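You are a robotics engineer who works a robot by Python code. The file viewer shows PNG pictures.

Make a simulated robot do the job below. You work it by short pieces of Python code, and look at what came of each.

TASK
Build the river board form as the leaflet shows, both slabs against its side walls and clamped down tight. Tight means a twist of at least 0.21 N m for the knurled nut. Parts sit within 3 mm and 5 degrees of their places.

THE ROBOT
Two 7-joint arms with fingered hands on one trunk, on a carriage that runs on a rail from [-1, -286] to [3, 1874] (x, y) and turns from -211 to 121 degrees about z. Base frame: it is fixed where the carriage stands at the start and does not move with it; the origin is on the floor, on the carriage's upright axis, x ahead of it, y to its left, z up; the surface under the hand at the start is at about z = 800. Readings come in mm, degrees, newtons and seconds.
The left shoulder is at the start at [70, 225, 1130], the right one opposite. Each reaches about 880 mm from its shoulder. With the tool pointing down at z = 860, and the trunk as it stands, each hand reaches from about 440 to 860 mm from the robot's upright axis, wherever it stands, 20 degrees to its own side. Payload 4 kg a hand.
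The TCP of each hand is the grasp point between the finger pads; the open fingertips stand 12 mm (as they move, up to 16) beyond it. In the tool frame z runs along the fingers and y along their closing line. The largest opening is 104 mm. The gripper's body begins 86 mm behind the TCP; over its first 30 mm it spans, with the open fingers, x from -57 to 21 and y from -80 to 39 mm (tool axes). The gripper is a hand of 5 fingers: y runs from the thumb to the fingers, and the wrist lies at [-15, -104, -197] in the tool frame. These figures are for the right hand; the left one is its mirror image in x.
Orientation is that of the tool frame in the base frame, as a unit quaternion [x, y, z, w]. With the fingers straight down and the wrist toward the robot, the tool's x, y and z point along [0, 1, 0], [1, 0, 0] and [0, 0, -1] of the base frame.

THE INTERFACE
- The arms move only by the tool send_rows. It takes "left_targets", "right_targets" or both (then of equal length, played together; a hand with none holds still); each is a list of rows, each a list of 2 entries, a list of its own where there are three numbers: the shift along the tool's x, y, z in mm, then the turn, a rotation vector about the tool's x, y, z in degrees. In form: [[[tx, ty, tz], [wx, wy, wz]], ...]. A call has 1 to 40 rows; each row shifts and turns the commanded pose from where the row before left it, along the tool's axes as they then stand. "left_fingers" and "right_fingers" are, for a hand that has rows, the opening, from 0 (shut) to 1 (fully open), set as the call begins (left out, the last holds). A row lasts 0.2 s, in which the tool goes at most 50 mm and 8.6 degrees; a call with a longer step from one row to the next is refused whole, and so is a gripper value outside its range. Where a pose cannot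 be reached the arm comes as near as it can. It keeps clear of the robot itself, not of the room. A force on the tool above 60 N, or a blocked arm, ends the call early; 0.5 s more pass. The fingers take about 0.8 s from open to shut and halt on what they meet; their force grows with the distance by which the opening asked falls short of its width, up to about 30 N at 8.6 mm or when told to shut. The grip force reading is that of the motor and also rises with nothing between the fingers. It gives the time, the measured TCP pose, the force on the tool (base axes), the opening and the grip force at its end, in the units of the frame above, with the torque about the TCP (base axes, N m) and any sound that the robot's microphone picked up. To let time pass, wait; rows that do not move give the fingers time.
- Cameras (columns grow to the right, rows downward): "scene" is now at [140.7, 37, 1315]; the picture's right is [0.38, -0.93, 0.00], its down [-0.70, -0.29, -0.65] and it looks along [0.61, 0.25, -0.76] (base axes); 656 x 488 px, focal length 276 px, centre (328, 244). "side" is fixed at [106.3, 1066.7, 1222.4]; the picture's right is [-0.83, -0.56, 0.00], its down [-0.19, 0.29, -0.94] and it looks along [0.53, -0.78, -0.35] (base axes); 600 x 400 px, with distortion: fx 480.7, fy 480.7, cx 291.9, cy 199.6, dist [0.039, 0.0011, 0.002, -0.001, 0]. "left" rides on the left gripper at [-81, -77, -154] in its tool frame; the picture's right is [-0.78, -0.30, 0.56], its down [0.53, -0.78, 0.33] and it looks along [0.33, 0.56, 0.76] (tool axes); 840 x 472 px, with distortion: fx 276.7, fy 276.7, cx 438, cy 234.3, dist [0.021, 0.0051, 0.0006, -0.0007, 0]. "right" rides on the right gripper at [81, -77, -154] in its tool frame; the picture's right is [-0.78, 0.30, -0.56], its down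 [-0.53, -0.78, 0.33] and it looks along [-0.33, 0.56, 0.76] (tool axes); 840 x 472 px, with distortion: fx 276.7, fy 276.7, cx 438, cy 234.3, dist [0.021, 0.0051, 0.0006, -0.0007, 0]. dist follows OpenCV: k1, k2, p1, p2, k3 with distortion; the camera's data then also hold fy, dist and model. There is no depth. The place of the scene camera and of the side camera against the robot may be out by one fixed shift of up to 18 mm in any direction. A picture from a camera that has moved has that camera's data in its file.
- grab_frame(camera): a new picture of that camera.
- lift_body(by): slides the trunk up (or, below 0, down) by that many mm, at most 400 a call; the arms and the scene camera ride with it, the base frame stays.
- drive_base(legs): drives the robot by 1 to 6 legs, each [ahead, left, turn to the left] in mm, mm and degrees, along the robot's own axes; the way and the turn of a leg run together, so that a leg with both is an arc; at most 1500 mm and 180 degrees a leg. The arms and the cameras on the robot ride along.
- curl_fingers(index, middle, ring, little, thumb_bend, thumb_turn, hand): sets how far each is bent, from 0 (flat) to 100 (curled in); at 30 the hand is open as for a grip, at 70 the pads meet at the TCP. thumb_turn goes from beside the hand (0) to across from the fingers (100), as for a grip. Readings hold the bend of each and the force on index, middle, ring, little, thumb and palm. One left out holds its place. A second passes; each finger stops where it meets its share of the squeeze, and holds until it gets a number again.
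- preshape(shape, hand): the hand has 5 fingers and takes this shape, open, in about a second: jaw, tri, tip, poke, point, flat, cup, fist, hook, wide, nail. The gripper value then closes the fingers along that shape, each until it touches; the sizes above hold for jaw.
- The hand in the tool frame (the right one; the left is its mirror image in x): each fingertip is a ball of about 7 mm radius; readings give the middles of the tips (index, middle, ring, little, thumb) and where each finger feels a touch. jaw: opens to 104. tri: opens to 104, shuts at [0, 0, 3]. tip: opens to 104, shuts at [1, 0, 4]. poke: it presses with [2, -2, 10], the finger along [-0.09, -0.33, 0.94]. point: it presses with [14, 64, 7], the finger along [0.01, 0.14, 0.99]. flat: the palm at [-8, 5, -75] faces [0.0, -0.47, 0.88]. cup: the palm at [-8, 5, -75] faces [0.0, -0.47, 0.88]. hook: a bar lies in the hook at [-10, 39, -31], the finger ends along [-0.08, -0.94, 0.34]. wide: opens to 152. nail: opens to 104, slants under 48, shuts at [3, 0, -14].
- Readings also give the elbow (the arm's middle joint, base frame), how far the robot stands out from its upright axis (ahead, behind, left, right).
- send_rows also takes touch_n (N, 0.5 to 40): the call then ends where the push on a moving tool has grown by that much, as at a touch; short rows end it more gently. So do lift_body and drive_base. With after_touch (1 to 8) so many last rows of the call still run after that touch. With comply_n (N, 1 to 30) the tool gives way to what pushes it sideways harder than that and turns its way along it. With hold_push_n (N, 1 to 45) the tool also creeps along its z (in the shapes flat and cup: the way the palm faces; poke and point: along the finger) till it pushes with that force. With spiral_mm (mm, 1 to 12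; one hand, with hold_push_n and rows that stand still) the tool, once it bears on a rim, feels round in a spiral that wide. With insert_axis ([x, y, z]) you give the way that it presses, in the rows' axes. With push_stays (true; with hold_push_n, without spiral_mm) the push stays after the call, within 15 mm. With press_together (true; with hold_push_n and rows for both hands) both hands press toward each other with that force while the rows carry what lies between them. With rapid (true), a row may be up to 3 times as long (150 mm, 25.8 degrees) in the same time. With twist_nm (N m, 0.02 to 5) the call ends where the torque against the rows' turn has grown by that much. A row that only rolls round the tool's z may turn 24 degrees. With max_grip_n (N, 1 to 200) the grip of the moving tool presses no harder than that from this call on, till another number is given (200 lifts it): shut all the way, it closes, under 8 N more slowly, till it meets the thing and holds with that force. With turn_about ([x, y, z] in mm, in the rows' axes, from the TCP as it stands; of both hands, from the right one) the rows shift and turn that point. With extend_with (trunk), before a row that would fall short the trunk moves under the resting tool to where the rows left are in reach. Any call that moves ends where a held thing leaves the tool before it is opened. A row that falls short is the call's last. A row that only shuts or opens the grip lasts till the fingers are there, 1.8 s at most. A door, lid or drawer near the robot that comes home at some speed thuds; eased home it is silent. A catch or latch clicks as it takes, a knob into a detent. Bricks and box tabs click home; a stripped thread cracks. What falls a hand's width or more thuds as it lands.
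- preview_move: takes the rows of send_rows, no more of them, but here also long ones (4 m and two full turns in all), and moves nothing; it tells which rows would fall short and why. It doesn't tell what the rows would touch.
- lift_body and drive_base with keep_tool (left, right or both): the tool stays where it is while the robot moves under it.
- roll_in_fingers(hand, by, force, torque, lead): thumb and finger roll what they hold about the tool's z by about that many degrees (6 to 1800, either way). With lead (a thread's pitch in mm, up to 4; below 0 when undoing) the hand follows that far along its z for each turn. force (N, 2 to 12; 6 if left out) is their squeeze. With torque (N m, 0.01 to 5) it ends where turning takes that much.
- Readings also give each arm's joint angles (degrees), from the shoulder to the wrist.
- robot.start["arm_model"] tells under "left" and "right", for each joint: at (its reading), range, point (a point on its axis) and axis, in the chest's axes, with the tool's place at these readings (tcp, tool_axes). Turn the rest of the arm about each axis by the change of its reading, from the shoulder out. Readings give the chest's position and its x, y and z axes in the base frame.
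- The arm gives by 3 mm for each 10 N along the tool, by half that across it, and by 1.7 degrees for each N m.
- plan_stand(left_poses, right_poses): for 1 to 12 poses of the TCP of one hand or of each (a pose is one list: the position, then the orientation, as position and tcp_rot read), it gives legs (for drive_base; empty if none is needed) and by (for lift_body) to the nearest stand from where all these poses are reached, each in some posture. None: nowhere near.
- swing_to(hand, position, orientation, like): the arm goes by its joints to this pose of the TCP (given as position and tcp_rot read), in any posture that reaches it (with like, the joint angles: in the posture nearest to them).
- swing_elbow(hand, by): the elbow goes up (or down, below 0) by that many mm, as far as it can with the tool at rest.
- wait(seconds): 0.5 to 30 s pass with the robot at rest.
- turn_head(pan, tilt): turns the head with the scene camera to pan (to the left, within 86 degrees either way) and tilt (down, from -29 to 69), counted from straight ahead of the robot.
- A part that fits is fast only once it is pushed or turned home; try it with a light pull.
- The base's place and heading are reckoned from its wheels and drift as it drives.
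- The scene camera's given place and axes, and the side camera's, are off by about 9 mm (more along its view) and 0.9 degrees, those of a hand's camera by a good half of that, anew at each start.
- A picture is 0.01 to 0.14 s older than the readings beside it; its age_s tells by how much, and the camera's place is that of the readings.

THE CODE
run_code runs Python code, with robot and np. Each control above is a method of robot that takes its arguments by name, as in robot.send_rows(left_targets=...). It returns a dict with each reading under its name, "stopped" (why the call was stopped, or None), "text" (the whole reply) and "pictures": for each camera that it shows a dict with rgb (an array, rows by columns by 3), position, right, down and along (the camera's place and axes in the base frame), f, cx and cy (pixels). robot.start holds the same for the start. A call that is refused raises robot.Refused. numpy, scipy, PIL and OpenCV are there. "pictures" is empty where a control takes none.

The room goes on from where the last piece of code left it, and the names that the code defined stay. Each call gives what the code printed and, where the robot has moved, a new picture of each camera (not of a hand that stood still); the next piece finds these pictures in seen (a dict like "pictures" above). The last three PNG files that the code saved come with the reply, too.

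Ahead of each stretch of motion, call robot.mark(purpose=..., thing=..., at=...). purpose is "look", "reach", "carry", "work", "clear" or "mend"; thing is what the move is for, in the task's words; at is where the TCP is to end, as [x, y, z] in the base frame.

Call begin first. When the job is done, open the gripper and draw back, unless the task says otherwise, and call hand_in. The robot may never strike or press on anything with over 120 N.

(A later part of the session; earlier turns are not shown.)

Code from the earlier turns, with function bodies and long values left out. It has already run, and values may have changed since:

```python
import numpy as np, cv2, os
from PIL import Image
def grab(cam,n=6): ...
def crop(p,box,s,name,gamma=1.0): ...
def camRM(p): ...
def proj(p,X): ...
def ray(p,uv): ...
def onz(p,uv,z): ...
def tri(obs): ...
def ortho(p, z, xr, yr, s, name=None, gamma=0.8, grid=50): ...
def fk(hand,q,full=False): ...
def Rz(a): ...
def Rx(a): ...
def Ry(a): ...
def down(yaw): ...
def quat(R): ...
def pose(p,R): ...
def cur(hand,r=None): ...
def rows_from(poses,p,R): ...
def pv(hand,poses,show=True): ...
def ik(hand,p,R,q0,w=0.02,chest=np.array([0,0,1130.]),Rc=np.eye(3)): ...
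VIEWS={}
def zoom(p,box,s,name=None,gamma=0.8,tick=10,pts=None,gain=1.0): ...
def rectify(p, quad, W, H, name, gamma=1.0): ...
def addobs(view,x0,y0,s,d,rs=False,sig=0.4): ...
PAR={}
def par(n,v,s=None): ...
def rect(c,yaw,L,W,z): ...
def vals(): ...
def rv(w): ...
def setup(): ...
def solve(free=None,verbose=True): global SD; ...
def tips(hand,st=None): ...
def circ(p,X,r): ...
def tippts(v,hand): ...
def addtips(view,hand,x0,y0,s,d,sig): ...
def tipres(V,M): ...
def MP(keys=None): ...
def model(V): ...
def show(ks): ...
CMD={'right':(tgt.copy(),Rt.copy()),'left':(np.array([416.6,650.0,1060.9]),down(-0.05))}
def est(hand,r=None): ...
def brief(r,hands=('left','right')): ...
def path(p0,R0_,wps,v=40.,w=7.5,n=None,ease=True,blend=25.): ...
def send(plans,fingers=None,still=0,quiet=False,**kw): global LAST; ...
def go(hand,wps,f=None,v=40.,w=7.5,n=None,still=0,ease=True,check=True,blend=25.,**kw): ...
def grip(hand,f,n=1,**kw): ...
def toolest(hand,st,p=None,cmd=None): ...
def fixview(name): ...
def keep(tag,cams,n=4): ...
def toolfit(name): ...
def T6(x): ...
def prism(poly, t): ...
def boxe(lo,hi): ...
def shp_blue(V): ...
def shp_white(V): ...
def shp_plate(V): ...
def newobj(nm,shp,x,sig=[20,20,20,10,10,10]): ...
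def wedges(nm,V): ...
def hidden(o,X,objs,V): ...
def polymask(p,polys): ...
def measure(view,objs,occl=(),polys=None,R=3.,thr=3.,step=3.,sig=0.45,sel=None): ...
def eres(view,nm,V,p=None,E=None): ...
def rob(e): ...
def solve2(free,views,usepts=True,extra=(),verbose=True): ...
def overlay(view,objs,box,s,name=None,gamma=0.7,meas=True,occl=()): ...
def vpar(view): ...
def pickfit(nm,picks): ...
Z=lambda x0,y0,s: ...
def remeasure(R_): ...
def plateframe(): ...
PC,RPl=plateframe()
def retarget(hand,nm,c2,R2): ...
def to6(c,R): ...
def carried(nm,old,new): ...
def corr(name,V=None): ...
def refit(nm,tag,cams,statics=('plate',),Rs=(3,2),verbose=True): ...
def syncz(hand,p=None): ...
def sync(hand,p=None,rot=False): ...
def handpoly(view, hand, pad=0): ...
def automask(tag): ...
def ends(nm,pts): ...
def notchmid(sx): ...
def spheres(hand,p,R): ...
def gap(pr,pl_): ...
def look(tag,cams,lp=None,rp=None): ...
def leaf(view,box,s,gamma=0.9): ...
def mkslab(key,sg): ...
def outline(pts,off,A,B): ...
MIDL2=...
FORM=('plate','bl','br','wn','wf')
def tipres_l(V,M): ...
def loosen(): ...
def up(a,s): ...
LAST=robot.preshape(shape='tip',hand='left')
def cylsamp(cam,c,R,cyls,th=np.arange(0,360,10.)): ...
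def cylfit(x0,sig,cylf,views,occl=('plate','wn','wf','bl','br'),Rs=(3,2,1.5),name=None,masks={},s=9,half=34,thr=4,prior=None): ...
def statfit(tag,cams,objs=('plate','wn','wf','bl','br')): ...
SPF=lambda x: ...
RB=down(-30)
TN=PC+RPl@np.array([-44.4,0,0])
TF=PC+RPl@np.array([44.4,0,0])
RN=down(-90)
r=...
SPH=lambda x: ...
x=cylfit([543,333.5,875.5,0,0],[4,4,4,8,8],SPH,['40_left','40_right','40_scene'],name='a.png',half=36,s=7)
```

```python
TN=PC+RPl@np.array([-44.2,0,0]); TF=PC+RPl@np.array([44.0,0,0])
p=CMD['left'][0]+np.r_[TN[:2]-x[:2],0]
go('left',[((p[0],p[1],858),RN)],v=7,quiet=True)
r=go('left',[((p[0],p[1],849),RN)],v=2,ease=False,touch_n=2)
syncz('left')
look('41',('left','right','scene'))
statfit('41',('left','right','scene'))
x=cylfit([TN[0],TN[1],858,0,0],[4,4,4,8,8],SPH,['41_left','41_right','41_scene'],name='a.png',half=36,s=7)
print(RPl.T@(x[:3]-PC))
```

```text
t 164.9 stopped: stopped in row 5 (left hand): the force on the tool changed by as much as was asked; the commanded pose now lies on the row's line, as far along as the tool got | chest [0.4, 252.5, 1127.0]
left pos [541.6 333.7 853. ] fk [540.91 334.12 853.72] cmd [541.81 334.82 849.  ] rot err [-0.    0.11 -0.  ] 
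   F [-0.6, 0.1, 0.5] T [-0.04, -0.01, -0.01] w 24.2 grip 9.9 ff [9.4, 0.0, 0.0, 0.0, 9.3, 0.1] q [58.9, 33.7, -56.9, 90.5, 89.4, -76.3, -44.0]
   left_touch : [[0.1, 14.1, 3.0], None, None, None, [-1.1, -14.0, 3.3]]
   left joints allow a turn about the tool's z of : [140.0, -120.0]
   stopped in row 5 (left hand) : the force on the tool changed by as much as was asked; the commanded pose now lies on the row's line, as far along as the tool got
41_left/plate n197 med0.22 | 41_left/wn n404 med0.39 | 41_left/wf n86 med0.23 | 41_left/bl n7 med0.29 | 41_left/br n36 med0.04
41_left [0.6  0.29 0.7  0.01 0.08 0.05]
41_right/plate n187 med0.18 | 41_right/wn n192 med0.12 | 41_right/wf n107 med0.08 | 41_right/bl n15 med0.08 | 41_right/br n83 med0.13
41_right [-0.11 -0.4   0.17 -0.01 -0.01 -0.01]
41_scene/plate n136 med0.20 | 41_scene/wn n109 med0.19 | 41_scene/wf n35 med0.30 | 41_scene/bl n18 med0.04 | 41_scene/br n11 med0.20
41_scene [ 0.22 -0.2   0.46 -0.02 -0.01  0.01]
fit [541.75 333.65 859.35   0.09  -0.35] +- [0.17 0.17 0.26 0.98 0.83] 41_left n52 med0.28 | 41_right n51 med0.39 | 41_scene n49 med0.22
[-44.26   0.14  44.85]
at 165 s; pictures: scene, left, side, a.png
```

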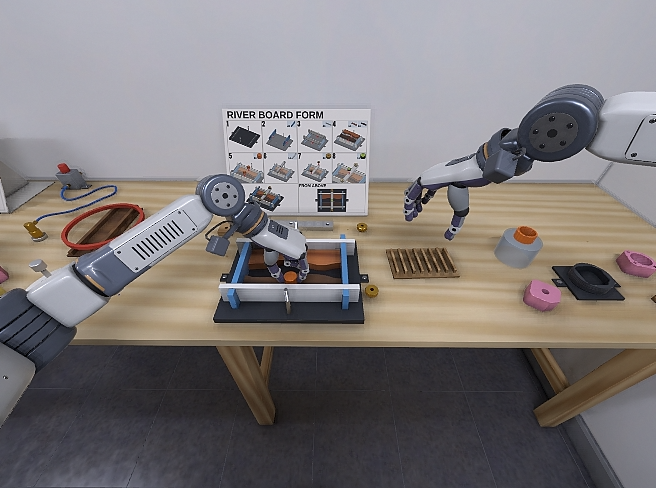

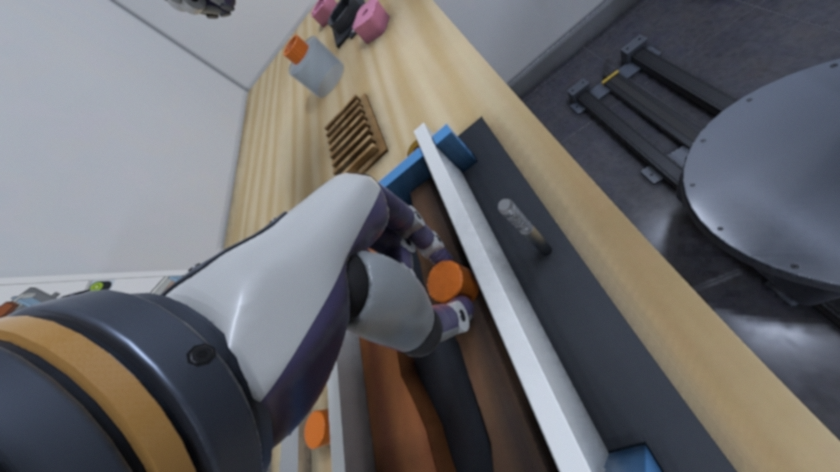

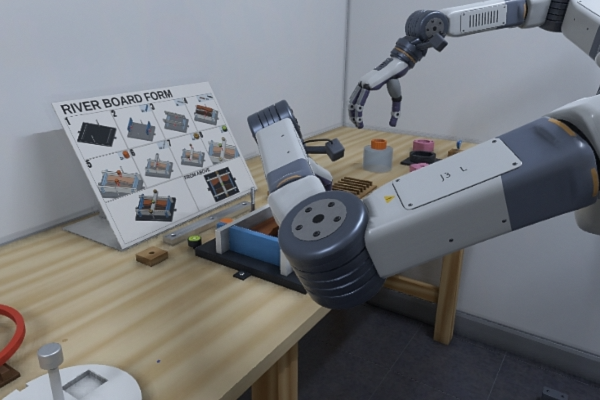

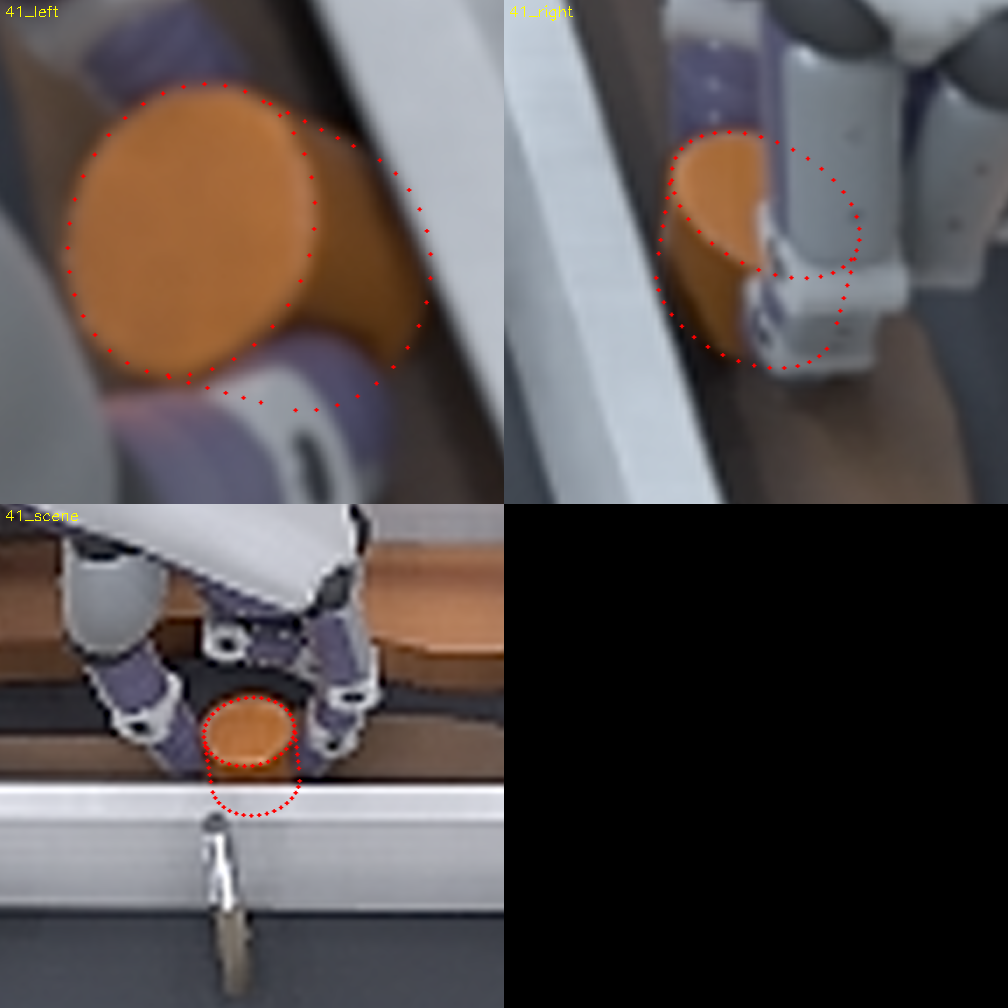

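```python
robot.mark(purpose='clear',thing='spacer',at=[CMD['left'][0][0],CMD['left'][0][1],885])
grip('left',46/104,2,quiet=True)
p=CMD['left'][0].copy()
robot.mark(purpose='reach',thing='spacer',at=[730,373.6,820])
r=go('left',[((p[0],p[1],885),RN),((600,350,920),RN),((715,380,920),RN),((730.5,374.3,895),RN),((730.5,374.3,845),RN)],v=36,blend=18)
look('42',('left','right','scene','side'))
statfit('42',('left','right','scene'))
xA=cylfit([730,373.6,823.6,0,0],[3,3,3,.01,.01],SPH,['42_left','42_right','42_scene'],name='a.png',half=36,s=7)
print(toolest('left',LAST,corr('42_left')))
xN=cylfit([TN[0],TN[1],859,0,0],[4,4,4,.01,.01],SPH,['42_left','42_right','42_scene'])
print(RPl.T@(xN[:3]-PC))
```

```text
left hand would fall short: row 8 (row 8: the arm is stretched; short by 33.0 mm and 0.0 degrees; no clear posture reaches the last pose from here; it does with the tool turned by [21.0, -21.0, 0.0] degrees about the base axes; with extend_with the robot looks for a place from which the rows are in reach)
left fingertips at the last pose, as now bent (base frame): [[730.0, 344.0, 842.0], [739.0, 379.0, 893.0], [755.0, 382.0, 902.0], [766.0, 383.0, 908.0], [729.0, 405.0, 843.0]]
Traceback (most recent call last):
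  File "code83", line 5, in <module>
    r=go('left',[((p[0],p[1],885),RN),((600,350,920),RN),((715,380,920),RN),((730.5,374.3,895),RN),((730.5,374.3,845),RN)],v=36,blend=18)
  File "code16", line 48, in go
    if 'every row is in reach' not in t: print(t); raise RuntimeError('not in reach')
                                                   ^^^^^^^^^^^^^^^^^^^^^^^^^^^^^^^^^^
RuntimeError: not in reach
at 167 s; pictures: scene, left, side
```

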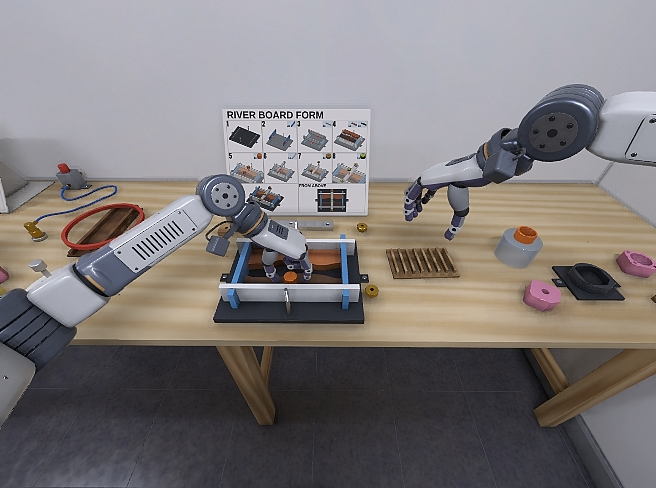

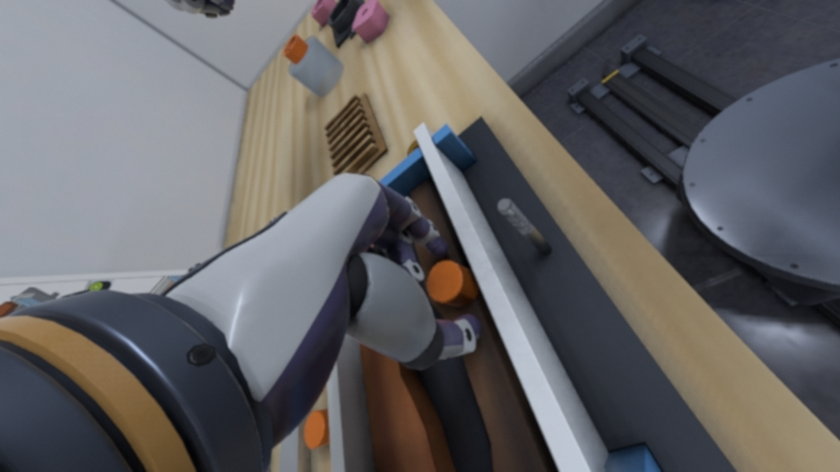

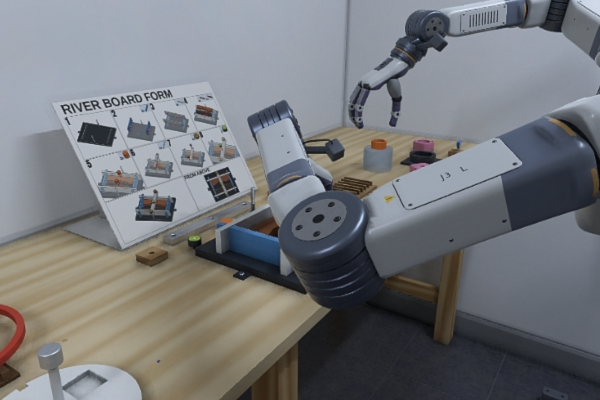

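```python
RA=down(-63)
p=CMD['left'][0].copy()
robot.mark(purpose='reach',thing='spacer',at=[730,373.6,820])
r=go('left',[((p[0],p[1],885),RN),((600,350,920),down(-80)),((715,380,920),RA),((730.8,374.0,895),RA),((730.8,374.0,845),RA)],v=36,blend=18)
look('42',('left','right','scene','side'))
statfit('42',('left','right','scene'))
xA=cylfit([730,373.6,823.6,0,0],[3,3,3,.01,.01],SPH,['42_left','42_right','42_scene'],name='a.png',half=36,s=7)
print(toolest('left',LAST,corr('42_left')))
xN=cylfit([TN[0],TN[1],859,0,0],[4,4,4,.01,.01],SPH,['42_left','42_right','42_scene'])
print(RPl.T@(xN[:3]-PC))
```

```text
t 168.9 stopped: None | chest [0.2, 252.1, 1129.6]
left pos [730.5 374.6 844.8] fk [729.04 373.51 844.4 ] cmd [730.8 374.  845. ] rot err [-0.11 -0.03  0.18] 
   F [0.7, 0.0, 0.3] T [0.03, -0.04, -0.01] w 46.4 grip 0.0 ff [0.0, 0.0, 0.1, 0.1, 0.1, 0.1] q [70.5, 16.6, -55.1, 42.0, 83.2, -68.1, -48.9]
   left joints allow a turn about the tool's z of : [10.0, -140.0]
42_left/plate n186 med0.21 | 42_left/wf n416 med0.32 | 42_left/bl n75 med0.19 | 42_left/br n105 med0.07
42_left [-0.39  0.34  0.77  0.01  0.13  0.01]
42_right/plate n206 med0.18 | 42_right/wn n191 med0.12 | 42_right/wf n145 med0.12 | 42_right/bl n78 med0.06 | 42_right/br n83 med0.14
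42_right [-0.34 -0.34  0.14 -0.01 -0.02  0.01]
42_scene/plate n144 med0.20 | 42_scene/wn n112 med0.22 | 42_scene/wf n92 med0.25 | 42_scene/bl n28 med0.05 | 42_scene/br n11 med0.19
42_scene [ 0.11 -0.11  0.47 -0.01 -0.02  0.  ]
fit [729.93 373.19 823.78   0.    -0.  ] +- [0.27 0.15 0.41 0.01 0.01] 42_left n62 med0.35 | 42_right n55 med0.20 | 42_scene n48 med0.32
(array([730.18, 374.62, 844.7 ]), array([[ 0.89,  0.46,  0.  ],
       [ 0.46, -0.89,  0.  ],
       [ 0.  , -0.  , -1.  ]]), [array([730.5, 374.6, 844.8]), array([729.41, 373.66, 845.14]), array([730.64, 375.59, 844.17])])
fit [542.11 334.27 858.87   0.    -0.  ] +- [0.28 0.42 0.55 0.01 0.01] 42_right n63 med0.19 | 42_scene n48 med0.11
[-43.9    0.76  44.38]
at 169 s; pictures: scene, left, side, a.png
```

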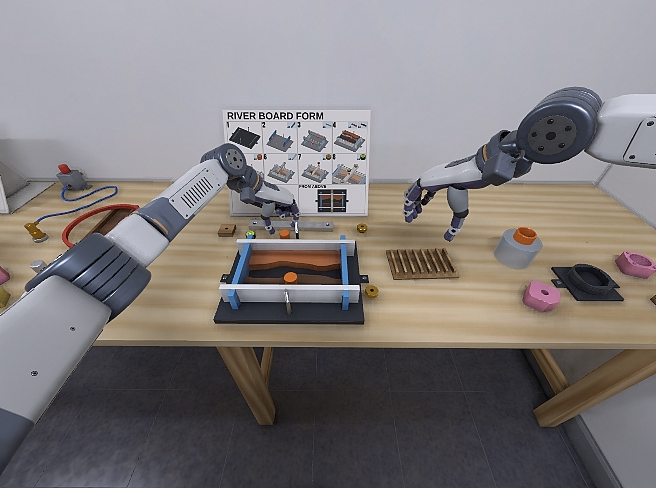

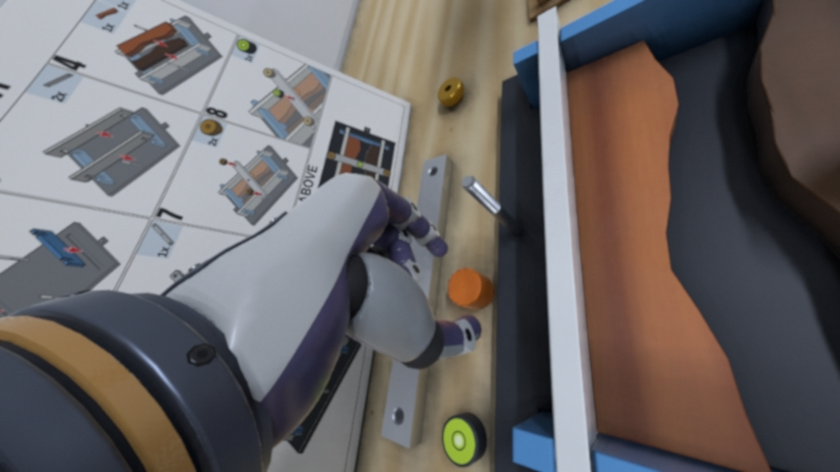

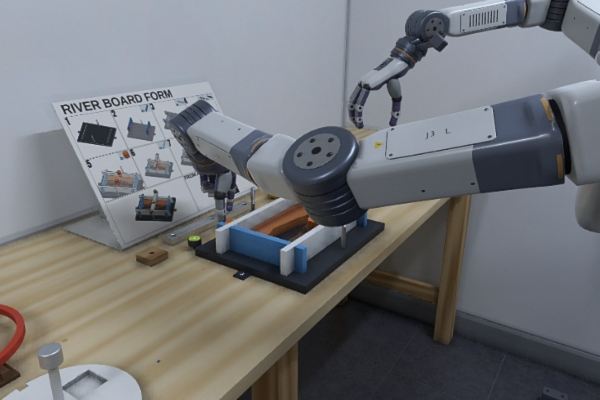

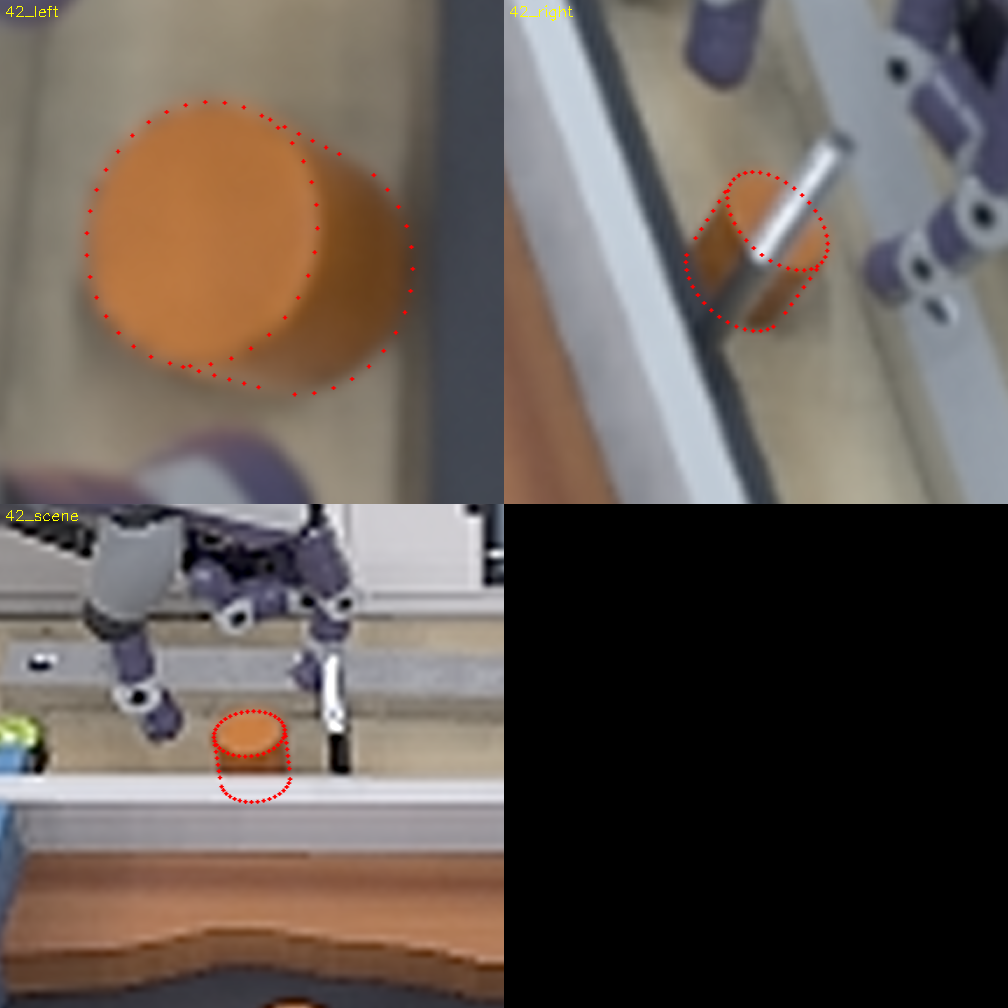

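```python
r=go('left',[((730.6,372.9,820.8),RA)],f=42/104,v=8,touch_n=3)
print(tips('left')[[0,4]], tips('left')[[0,4]].mean(0))
if r['stopped'] is None:
    r=grip('left',0,5,max_grip_n=10); print(r['left_fingertips'])
    if 22<r['left_width']<29:
        robot.mark(purpose='carry',thing='spacer',at=[TF[0],TF[1],854])
        r=go('left',[((730.6,374,860),RA),((722,385,922),RA),((650,352,922),down(-82)),((TF[0]-2,TF[1]+1,900),RN),((TF[0]-2,TF[1]+1,874),RN)],v=34,blend=16)
        look('43',('left','right','scene'))
        statfit('43',('left','right','scene'))
        x=cylfit([TF[0]-2,TF[1],878,0,0],[4,4,4,8,8],SPH,['43_left','43_right','43_scene'],name='a.png',half=36,s=7)
        print(RPl.T@(x[:3]-PC))
```

```text
t 170.6 stopped: None | chest [0.1, 252.1, 1129.6]
left pos [730.2 372.6 821.9] fk [729.91 372.19 820.89] cmd [730.6 372.9 820.8] rot err [-0.11 -0.03  0.18] 
   F [0.0, -0.3, -0.2] T [0.0, -0.02, -0.01] w 42.6 grip 0.0 ff [0.1, 0.0, 0.0, 0.0, 0.1, 0.0] q [69.0, 15.3, -54.7, 39.3, 82.9, -66.3, -51.3]
   left joints allow a turn about the tool's z of : [10.0, -130.0]
[[743.71 347.16 817.96]
 [716.5  398.83 818.94]] [730.11 372.99 818.45]
t 172.7 stopped: None | chest [0.1, 252.1, 1129.6]
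left pos [730.2 372.6 822. ] fk [729.7  372.28 820.42] cmd [730.6 372.9 820.8] rot err [-0.11 -0.03  0.18] 
   F [0.0, 0.0, -0.1] T [0.01, 0.01, 0.0] w 24.7 grip 10.3 ff [8.4, 0.0, 0.0, 0.1, 8.4, 0.0] q [69.0, 15.3, -54.8, 39.3, 82.9, -66.3, -51.3]
   left_mean force : [-0.04, -0.16, 0.13]
   left_touch : [[-0.3, 13.3, 3.3], None, None, None, [-0.1, -14.9, 3.0]]
   right_mean force : [-0.1, 0.2, 0.03]
   left joints allow a turn about the tool's z of : [10.0, -130.0]
[[0.7, 15.9, 2.8], [7.9, -4.1, -55.9], [24.8, -6.4, -63.9], [35.3, -6.9, -69.8], [0.1, -19.6, 3.6]]
t 174.9 stopped: None | chest [1.0, 252.7, 1125.8]
left pos [628.4 334.8 874.5] fk [628.2  334.14 875.46] cmd [628.01 334.25 874.  ] rot err [-0.11 -0.23 -0.23] 
   F [-0.8, -1.1, -0.4] T [-0.03, 0.01, -0.01] w 24.7 grip 9.8 ff [8.6, 0.1, 0.1, 0.0, 8.6, 0.0] q [67.1, 22.9, -55.1, 65.9, 90.3, -81.8, -56.0]
   left_touch : [[0.4, 12.8, 4.3], None, None, None, [0.3, -15.6, 3.0]]
   left joints allow a turn about the tool's z of : [50.0, -220.0]
43_left/plate n294 med0.08 | 43_left/wn n440 med0.20 | 43_left/wf n96 med0.21 | 43_left/bl n62 med0.16 | 43_left/br n117 med0.14
43_left [-0.26  0.2  -0.25 -0.12 -0.09  0.01]
43_right/plate n189 med0.20 | 43_right/wn n191 med0.12 | 43_right/wf n86 med0.15 | 43_right/bl n73 med0.05 | 43_right/br n83 med0.14
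43_right [-0.18 -0.38 -0.03 -0.01 -0.01 -0.  ]
43_scene/plate n140 med0.16 | 43_scene/wn n113 med0.11 | 43_scene/wf n70 med0.12 | 43_scene/bl n30 med0.06 | 43_scene/br n11 med0.16
43_scene [ 0.2  -0.14 -0.09 -0.   -0.   -0.02]
fit [627.86 334.87 878.04  -0.03  -2.56] +- [0.19 0.18 0.26 0.94 0.88] 43_left n57 med0.26 | 43_right n60 med0.29 | 43_scene n65 med0.23
[41.85  1.61 63.55]
at 175 s; pictures: scene, left, side, a.png
```

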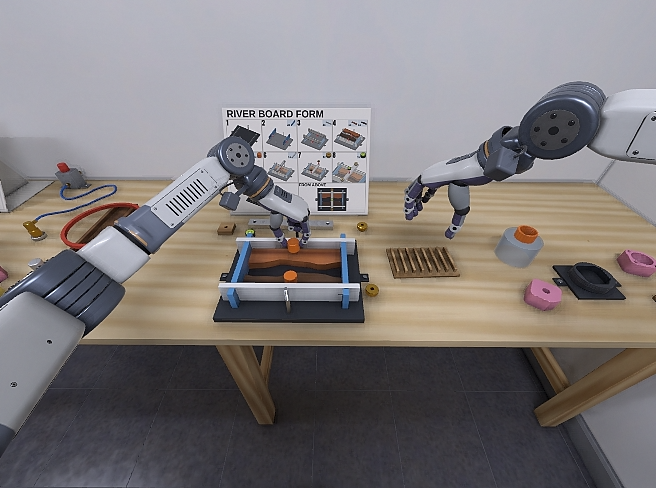

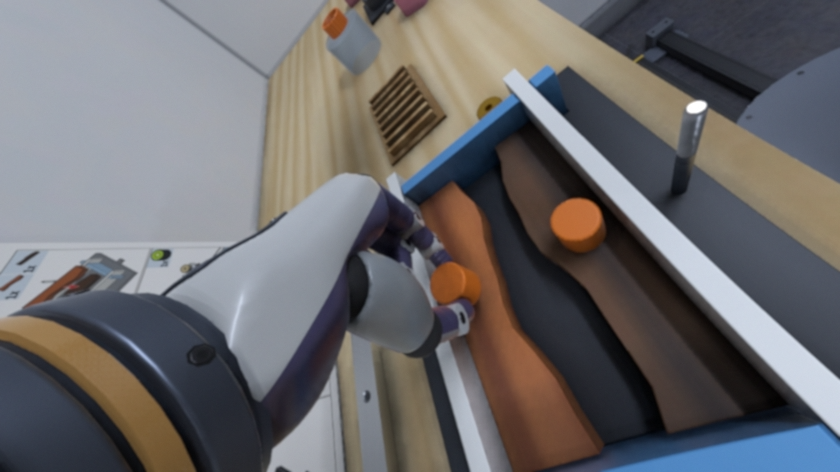

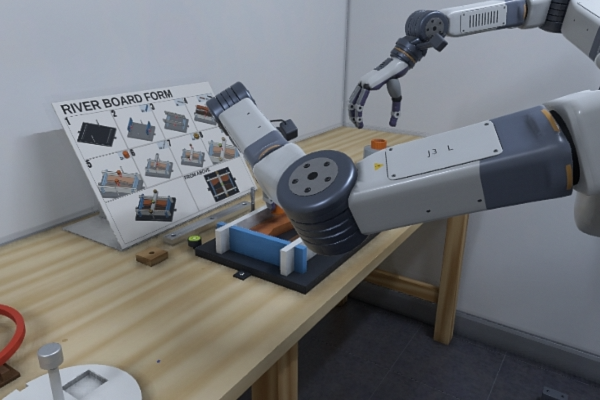

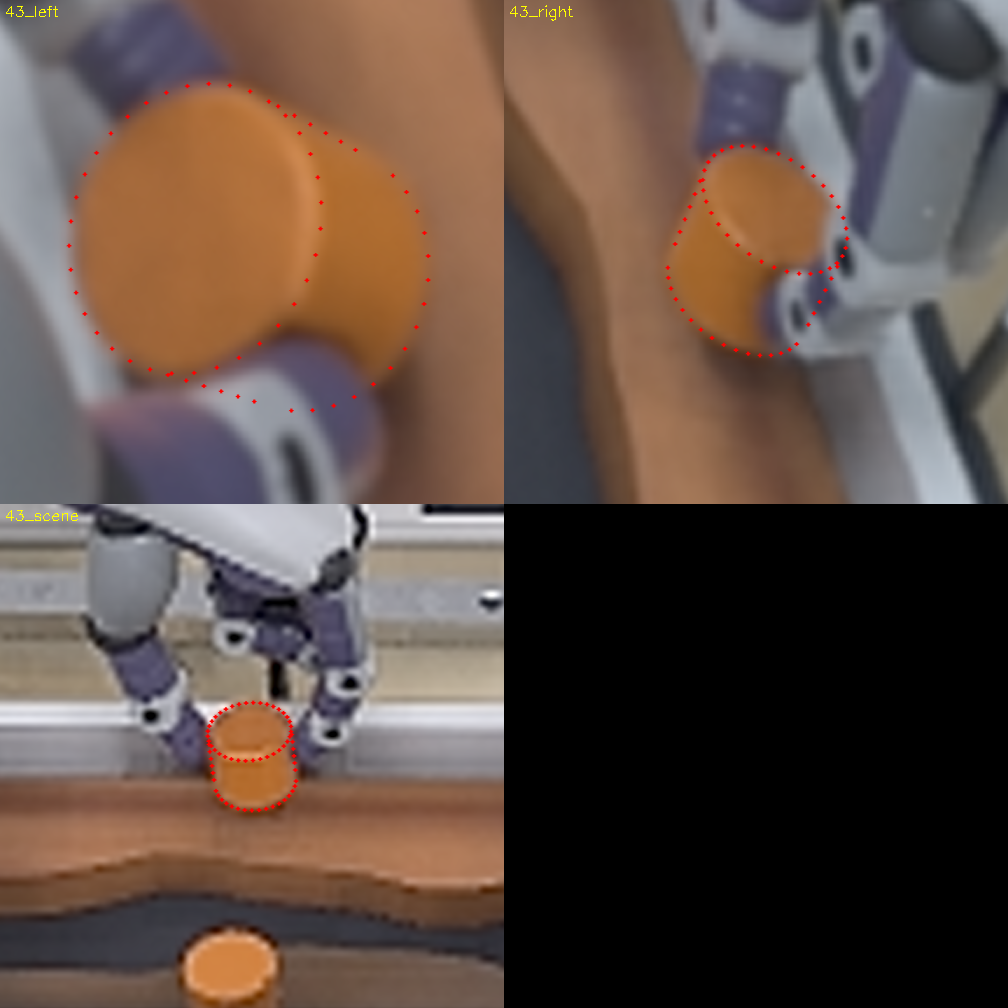

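```python
p=CMD['left'][0]+np.r_[TF[:2]-x[:2]-np.array([0.5,0.2]),0]
go('left',[((p[0],p[1],860),RN)],v=7,quiet=True)
r=go('left',[((p[0],p[1],851),RN)],v=2,ease=False,touch_n=2.5)
syncz('left')
look('44',('left','right','scene'))
statfit('44',('left','right','scene'))
x=cylfit([TF[0],TF[1],858.5,0,0],[4,4,4,8,8],SPH,['44_left','44_right','44_scene'],name='a.png',half=36,s=7)
print(RPl.T@(x[:3]-PC))
```

```text
t 177.6 stopped: stopped in row 5 (left hand): the force on the tool changed by as much as was asked; the commanded pose now lies on the row's line, as far along as the tool got | chest [1.6, 253.6, 1129.0]
left pos [629.4 332.3 856. ] fk [630.39 333.18 856.04] cmd [629.66 332.44 851.  ] rot err [ 0.   -0.11 -0.11] 
   F [0.5, 0.2, 0.4] T [0.01, -0.02, -0.03] w 24.7 grip 9.4 ff [8.4, 0.0, 0.1, 0.0, 8.4, 0.1] q [65.6, 22.4, -56.0, 64.5, 89.9, -79.8, -57.8]
   left_touch : [[-0.5, 12.3, 3.8], None, None, None, [0.4, -15.7, 3.0]]
   left joints allow a turn about the tool's z of : [50.0, -220.0]
   stopped in row 5 (left hand) : the force on the tool changed by as much as was asked; the commanded pose now lies on the row's line, as far along as the tool got
44_left/plate n280 med0.11 | 44_left/wn n486 med0.15 | 44_left/wf n89 med0.18 | 44_left/bl n26 med0.30 | 44_left/br n129 med0.17
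44_left [-0.    0.74 -0.75 -0.09 -0.11  0.02]
44_right/plate n187 med0.18 | 44_right/wn n191 med0.13 | 44_right/wf n78 med0.13 | 44_right/bl n73 med0.05 | 44_right/br n83 med0.14
44_right [-0.35 -0.45 -0.15 -0.02 -0.01  0.01]
44_scene/plate n140 med0.17 | 44_scene/wn n112 med0.14 | 44_scene/wf n67 med0.23 | 44_scene/bl n28 med0.07 | 44_scene/br n11 med0.19
44_scene [ 0.08 -0.18  0.11 -0.01 -0.01 -0.01]
fit [629.12 333.34 858.74  -0.38  -1.48] +- [0.2  0.18 0.28 1.01 0.87] 44_left n56 med0.21 | 44_right n61 med0.17 | 44_scene n65 med0.19
[43.11  0.08 44.24]
at 178 s; pictures: scene, left, side, a.png
```

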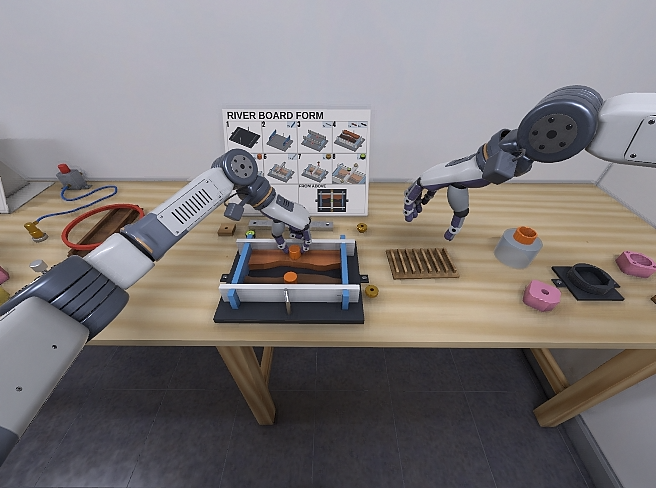

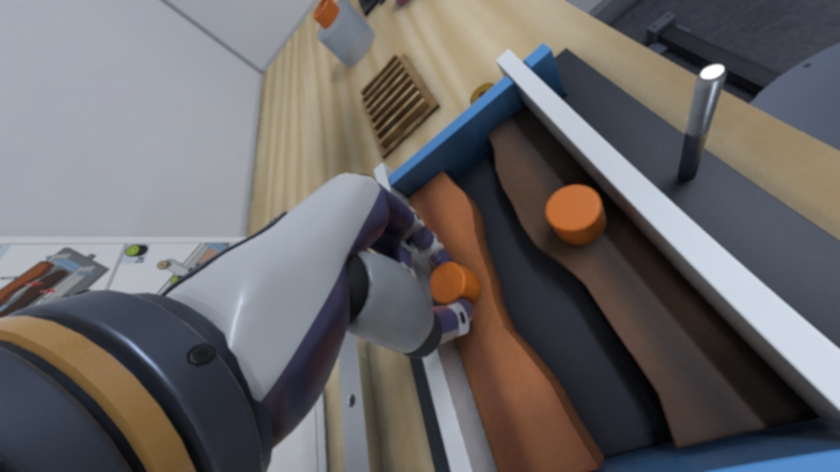

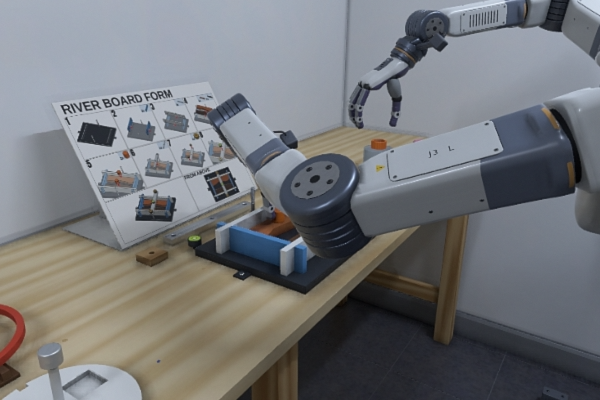

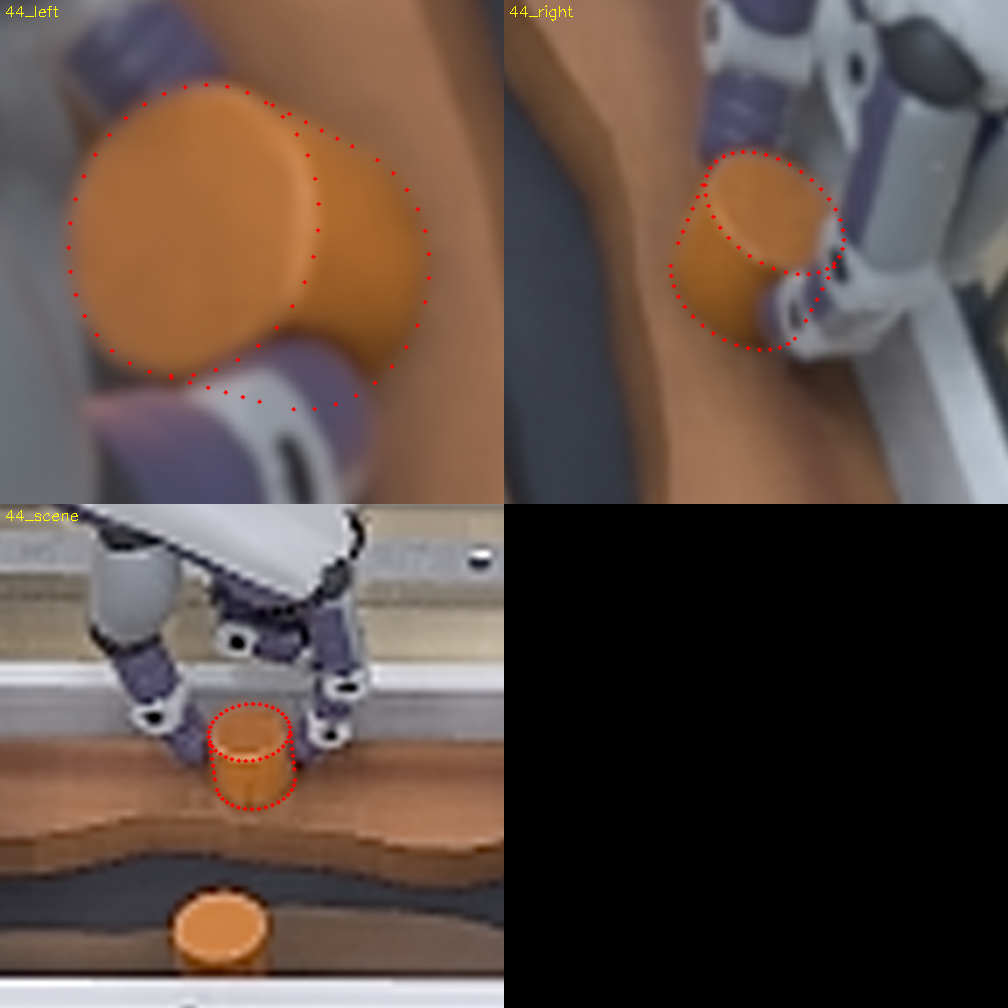

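```python
PAR.pop('bardim',None); par('bardim',[243,26,14],[6,3,2])
def shp_bar(V):
    L,w,h=V['bardim']
    return prism([(-L/2,0),(L/2,0),(L/2,-h),(-L/2,-h)],w),[([-L/2,-w/2,-h],[L/2,w/2,0])]
newobj('bar0',shp_bar,[782.6,361.5,814.3,0,0,88.0],[3,3,1,.1,.1,1])
vs=['38_left','38_right','38_scene','42_left','42_right','43_right','38_side']
for R_ in(4,3,2):
    for v in vs: measure(v,['bar0'],occl=list(FORM),R=R_)
    solve2(['o_bar0','bardim'],vs,verbose=R_==2)
show(['o_bar0','bardim'])
a=overlay('42_left',['bar0'],(360,130,540,470),3.5,None,meas=False); b=overlay('38_left',['bar0'],(500,0,680,190),5,None,meas=False)
Image.fromarray(a).save('a.png'); Image.fromarray(b).save('b.png')
a=ortho(corr('42_left'),814.3,(765,807),(446,490),14,None,0.7,5); b=ortho(corr('38_left'),814.3,(765,807),(446,490),14,None,0.7,5)
c=ortho(corr('44_left'),892.5,(460,502),(312,356),14,None,0.7,5); d=ortho(corr('43_left'),892.5,(460,502),(312,356),14,None,0.7,5)
Image.fromarray(np.vstack([np.hstack([a,b]),np.hstack([c,d])])).save('c.png')
```

```text
38_right/sd n28 med0.08 | 38_right/sr n88 med0.09 | 38_right/wn n192 med0.12 | 38_right/wf n114 med0.11 | 38_right/bl n78 med0.05 | 38_right/br n80 med0.14 | 38_right/plate n195 med0.17 | 38_scene/sd n5 med0.16 | 38_scene/sr n35 med0.09 | 38_scene/wn n113 med0.14 | 38_scene/wf n65 med0.17 | 38_scene/bl n28 med0.06 | 38_scene/br n11 med0.19 | 38_scene/plate n135 med0.17 | 38_side/wn n10 med0.40 | 38_side/wf n14 med0.19 | 38_side/bl n7 med0.31 | 38_left/plate n382 med0.23 | 38_left/wf n126 med0.41 | 38_left/bl n93 med0.44 | 42_left/plate n186 med0.21 | 42_left/wf n416 med0.32 | 42_left/bl n75 med0.19 | 42_left/br n105 med0.07 | 42_right/plate n206 med0.18 | 42_right/wn n191 med0.12 | 42_right/wf n145 med0.12 | 42_right/bl n78 med0.06 | 42_right/br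 n83 med0.14 | 43_right/plate n189 med0.20 | 43_right/wn n191 med0.12 | 43_right/wf n86 med0.15 | 43_right/bl n73 med0.05 | 43_right/br n83 med0.14 | 38_left/bar0 n215 med0.13 | 38_right/bar0 n122 med0.10 | 38_scene/bar0 n79 med0.23 | 42_left/bar0 n174 med0.21 | 42_right/bar0 n95 med0.08 | 43_right/bar0 n95 med0.09 | 38_side/bar0 n39 med0.17
o_bar0 [781.71 360.93 813.97   0.     0.03  88.06] +- [0.21 0.22 0.25 0.1  0.08 0.08]
bardim [244.    28.23  14.37] +- [0.44 0.16 0.19]
at 178 s; pictures: a.png, b.png, c.png
```

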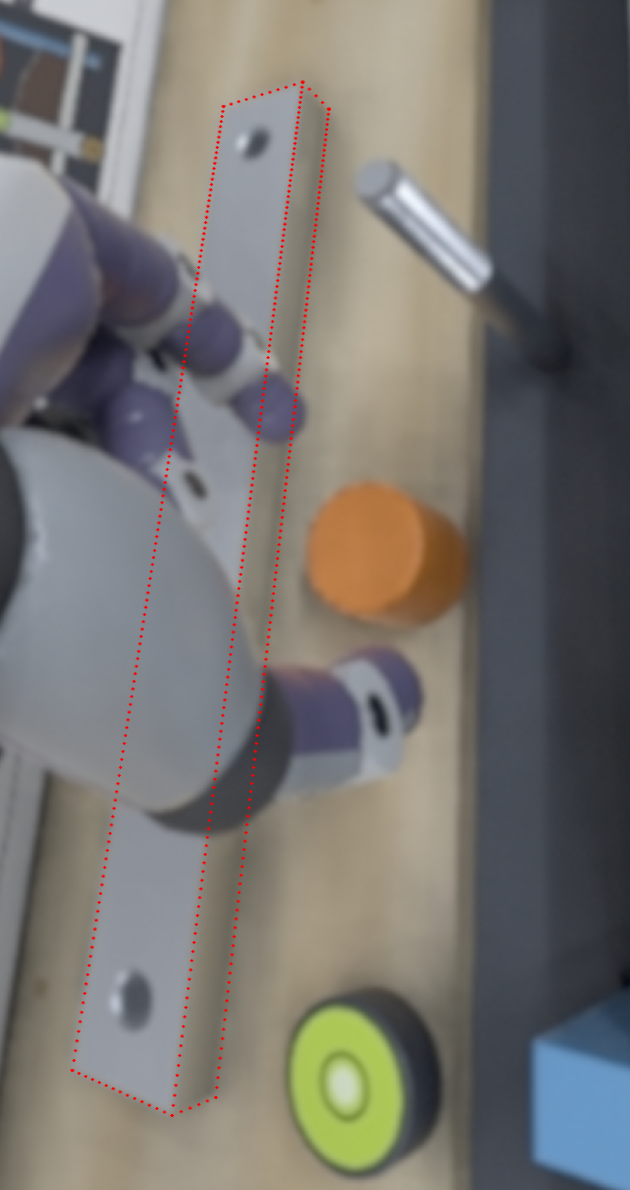

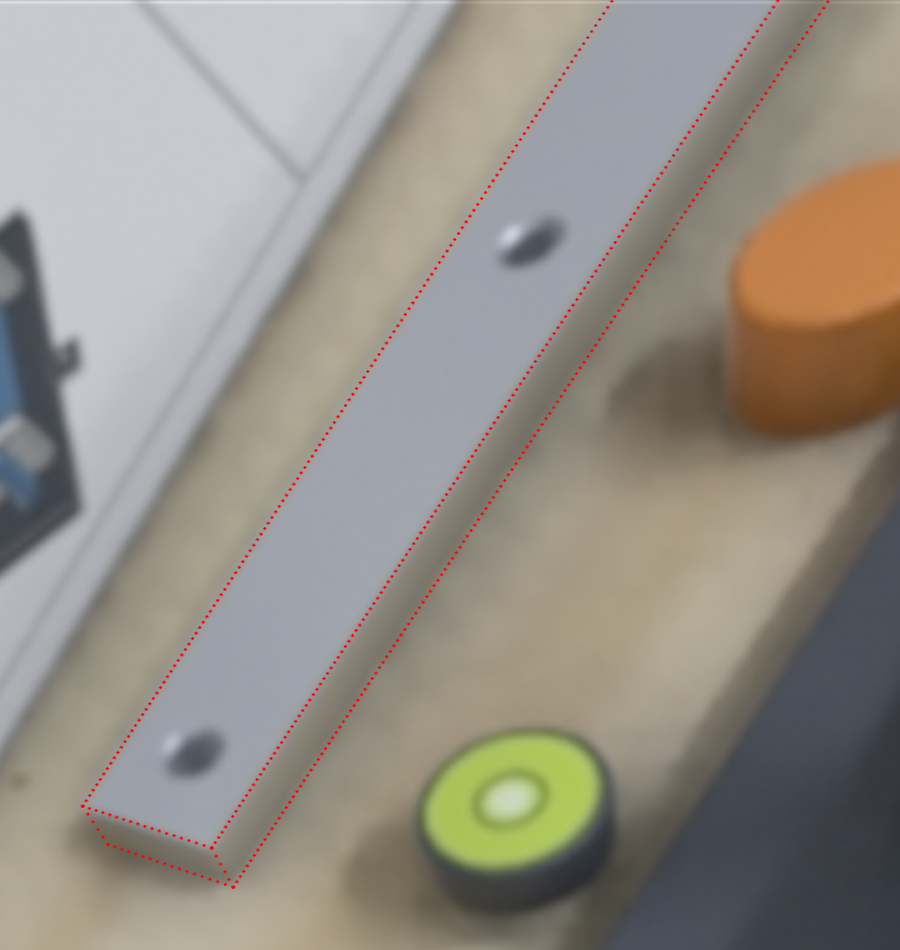

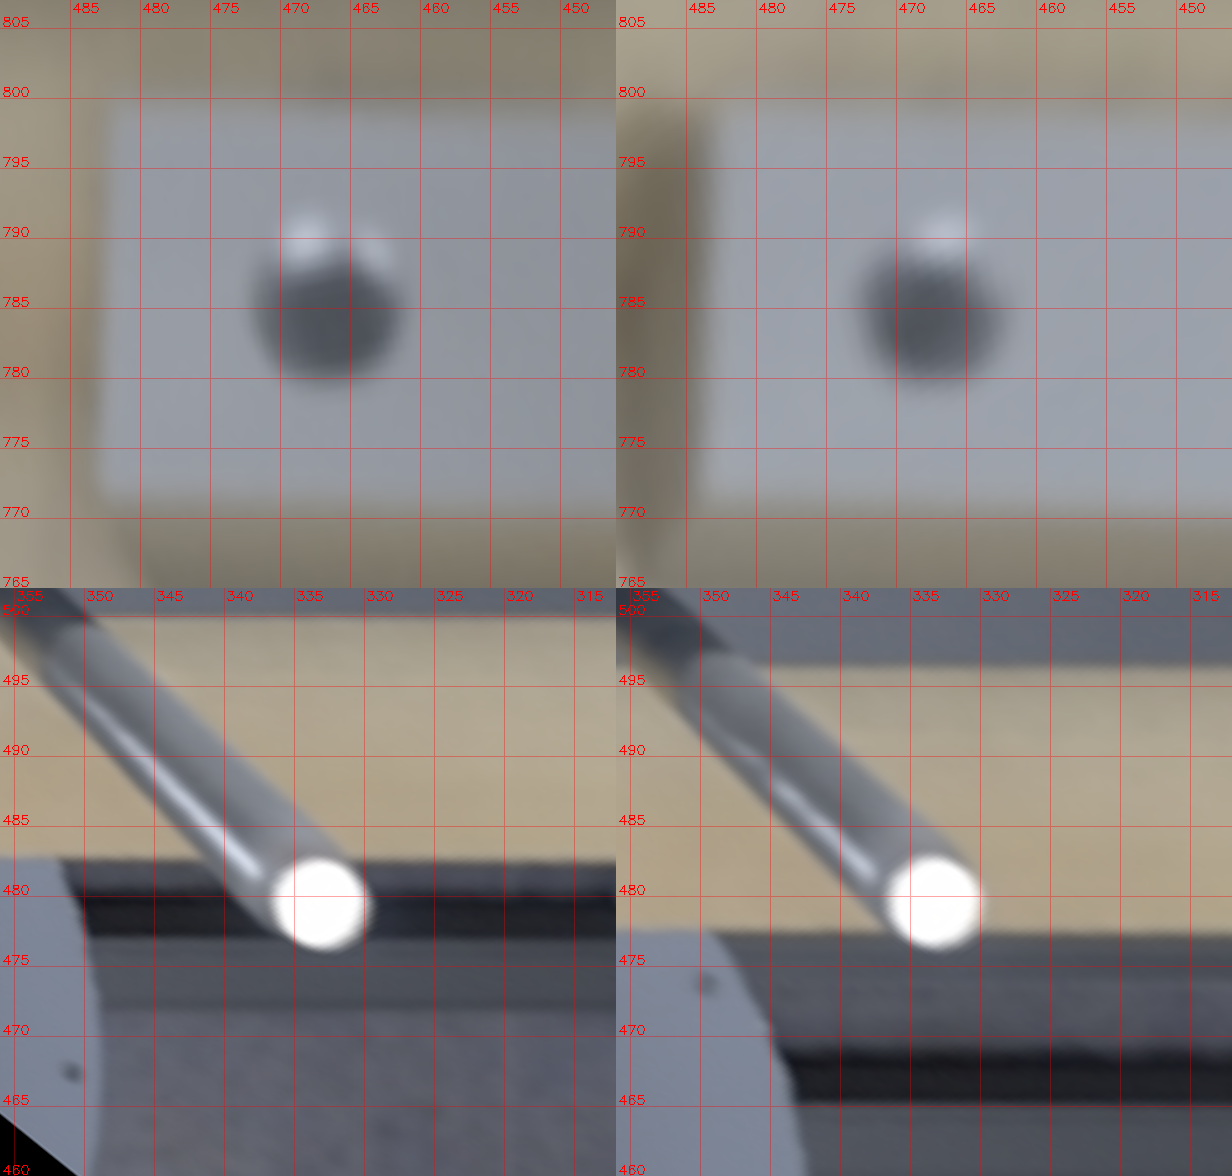

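```python
robot.mark(purpose='clear',thing='spacer',at=[CMD['left'][0][0],CMD['left'][0][1],890])
grip('left',44/104,2,quiet=True)
p=CMD['left'][0].copy()
RBar=down(-12)
robot.mark(purpose='reach',thing='bar',at=[782,357.7,812.5])
r=go('left',[((p[0],p[1],890),RN),((650,350,925),down(-75)),((750,365,925),down(-22)),((772,359,905),RBar)],v=36,blend=18)
LAST=robot.preshape(shape='jaw',hand='left')
print(LAST['left_fingertips'],LAST['left_bend'])
r=go('left',[((779,358,880),RBar),((782,357.7,838),RBar)],f=50/104,v=14,max_grip_n=200)
print(LAST['left_fingertips'],LAST['left_bend']); print(tips('left'))
look('45',('left','right','scene','side'),lp=MIDL2)
statfit('45',('left','right','scene'))
for T_ in (TN,TF):
    x=cylfit([T_[0],T_[1],858.8,0,0],[4,4,4,.01,.01],SPH,['45_left','45_right','45_scene']); print(RPl.T@(x[:3]-PC))
print(toolest('left',LAST,corr('45_left')))
```

```text
t 182.3 stopped: None | chest [0.8, 252.1, 1130.4]
left pos [771.4 360.3 903.1] fk [771.29 358.48 904.09] cmd [772. 359. 905.] rot err [-0.23  0.11  0.14] 
   F [1.1, 1.1, -0.1] T [0.02, -0.02, -0.04] w 45.7 grip 0.1 ff [0.0, 0.1, 0.0, 0.0, 0.0, 0.1] q [74.9, 15.0, -60.9, 53.3, 50.0, -65.6, 22.0]
   left joints allow a turn about the tool's z of : [40.0, -60.0]
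[[-6.1, 57.9, 2.5], [10.4, 56.6, 4.2], [26.7, 51.0, 2.0], [44.0, 46.3, -13.7], [0.1, -57.5, 0.9]] [32.0, 32.0, 36.0, 42.0, 36.0, 98.0]
t 185.4 stopped: None | chest [0.6, 252.3, 1129.2]
left pos [780.7 357.  837. ] fk [781.07 356.85 837.05] cmd [782.  357.7 838. ] rot err [-0.23  0.11  0.07] 
   F [0.0, -0.1, -0.5] T [0.01, 0.02, 0.01] w 49.8 grip 0.1 ff [0.0, 0.0, 0.0, 0.0, 0.1, 0.0] q [71.6, 12.0, -63.7, 45.2, 50.1, -57.0, 19.8]
   left joints allow a turn about the tool's z of : [30.0, -50.0]
[[-5.9, 32.6, 4.0], [11.1, 32.0, 4.0], [28.0, 32.9, 0.2], [43.3, 35.3, -11.3], [-0.5, -33.0, 3.2]] [51.0, 51.0, 51.0, 51.0, 51.0, 100.0]
[[811.37 344.47 832.99]
 [814.3  361.23 832.92]
 [818.68 377.59 836.65]
 [824.21 392.11 848.08]
 [748.3  363.32 833.83]]
45_left/plate n163 med0.05 | 45_left/wf n50 med0.11
45_left [ 0.11  0.    1.25 -0.01 -0.02  0.04]
45_right/plate n210 med0.20 | 45_right/wn n191 med0.12 | 45_right/wf n136 med0.10 | 45_right/bl n78 med0.09 | 45_right/br n83 med0.12
45_right [-0.35 -0.23 -0.05 -0.02 -0.03  0.01]
45_scene/plate n141 med0.17 | 45_scene/wn n112 med0.14 | 45_scene/wf n91 med0.22 | 45_scene/bl n28 med0.04 | 45_scene/br n11 med0.18
45_scene [ 0.11 -0.13  0.07 -0.   -0.01 -0.01]
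fit [542.12 334.4  858.73   0.    -0.  ] +- [0.28 0.42 0.55 0.01 0.01] 45_right n62 med0.23 | 45_scene n48 med0.12
[-43.89   0.89  44.23]
fit [629.52 333.43 858.53  -0.    -0.  ] +- [0.51 0.48 0.66 0.01 0.01] 45_right n64 med0.17 | 45_scene n65 med0.19
[43.51  0.18 44.03]
(array([780.91, 357.08, 837.02]), array([[ 0.21,  0.98, -0.  ],
       [ 0.98, -0.21, -0.  ],
       [-0.  , -0.  , -1.  ]]), [array([780.7, 357. , 837. ]), array([781.08, 356.84, 837.95]), array([780.96, 357.4 , 836.12])])
at 185 s; pictures: scene, left, side
```

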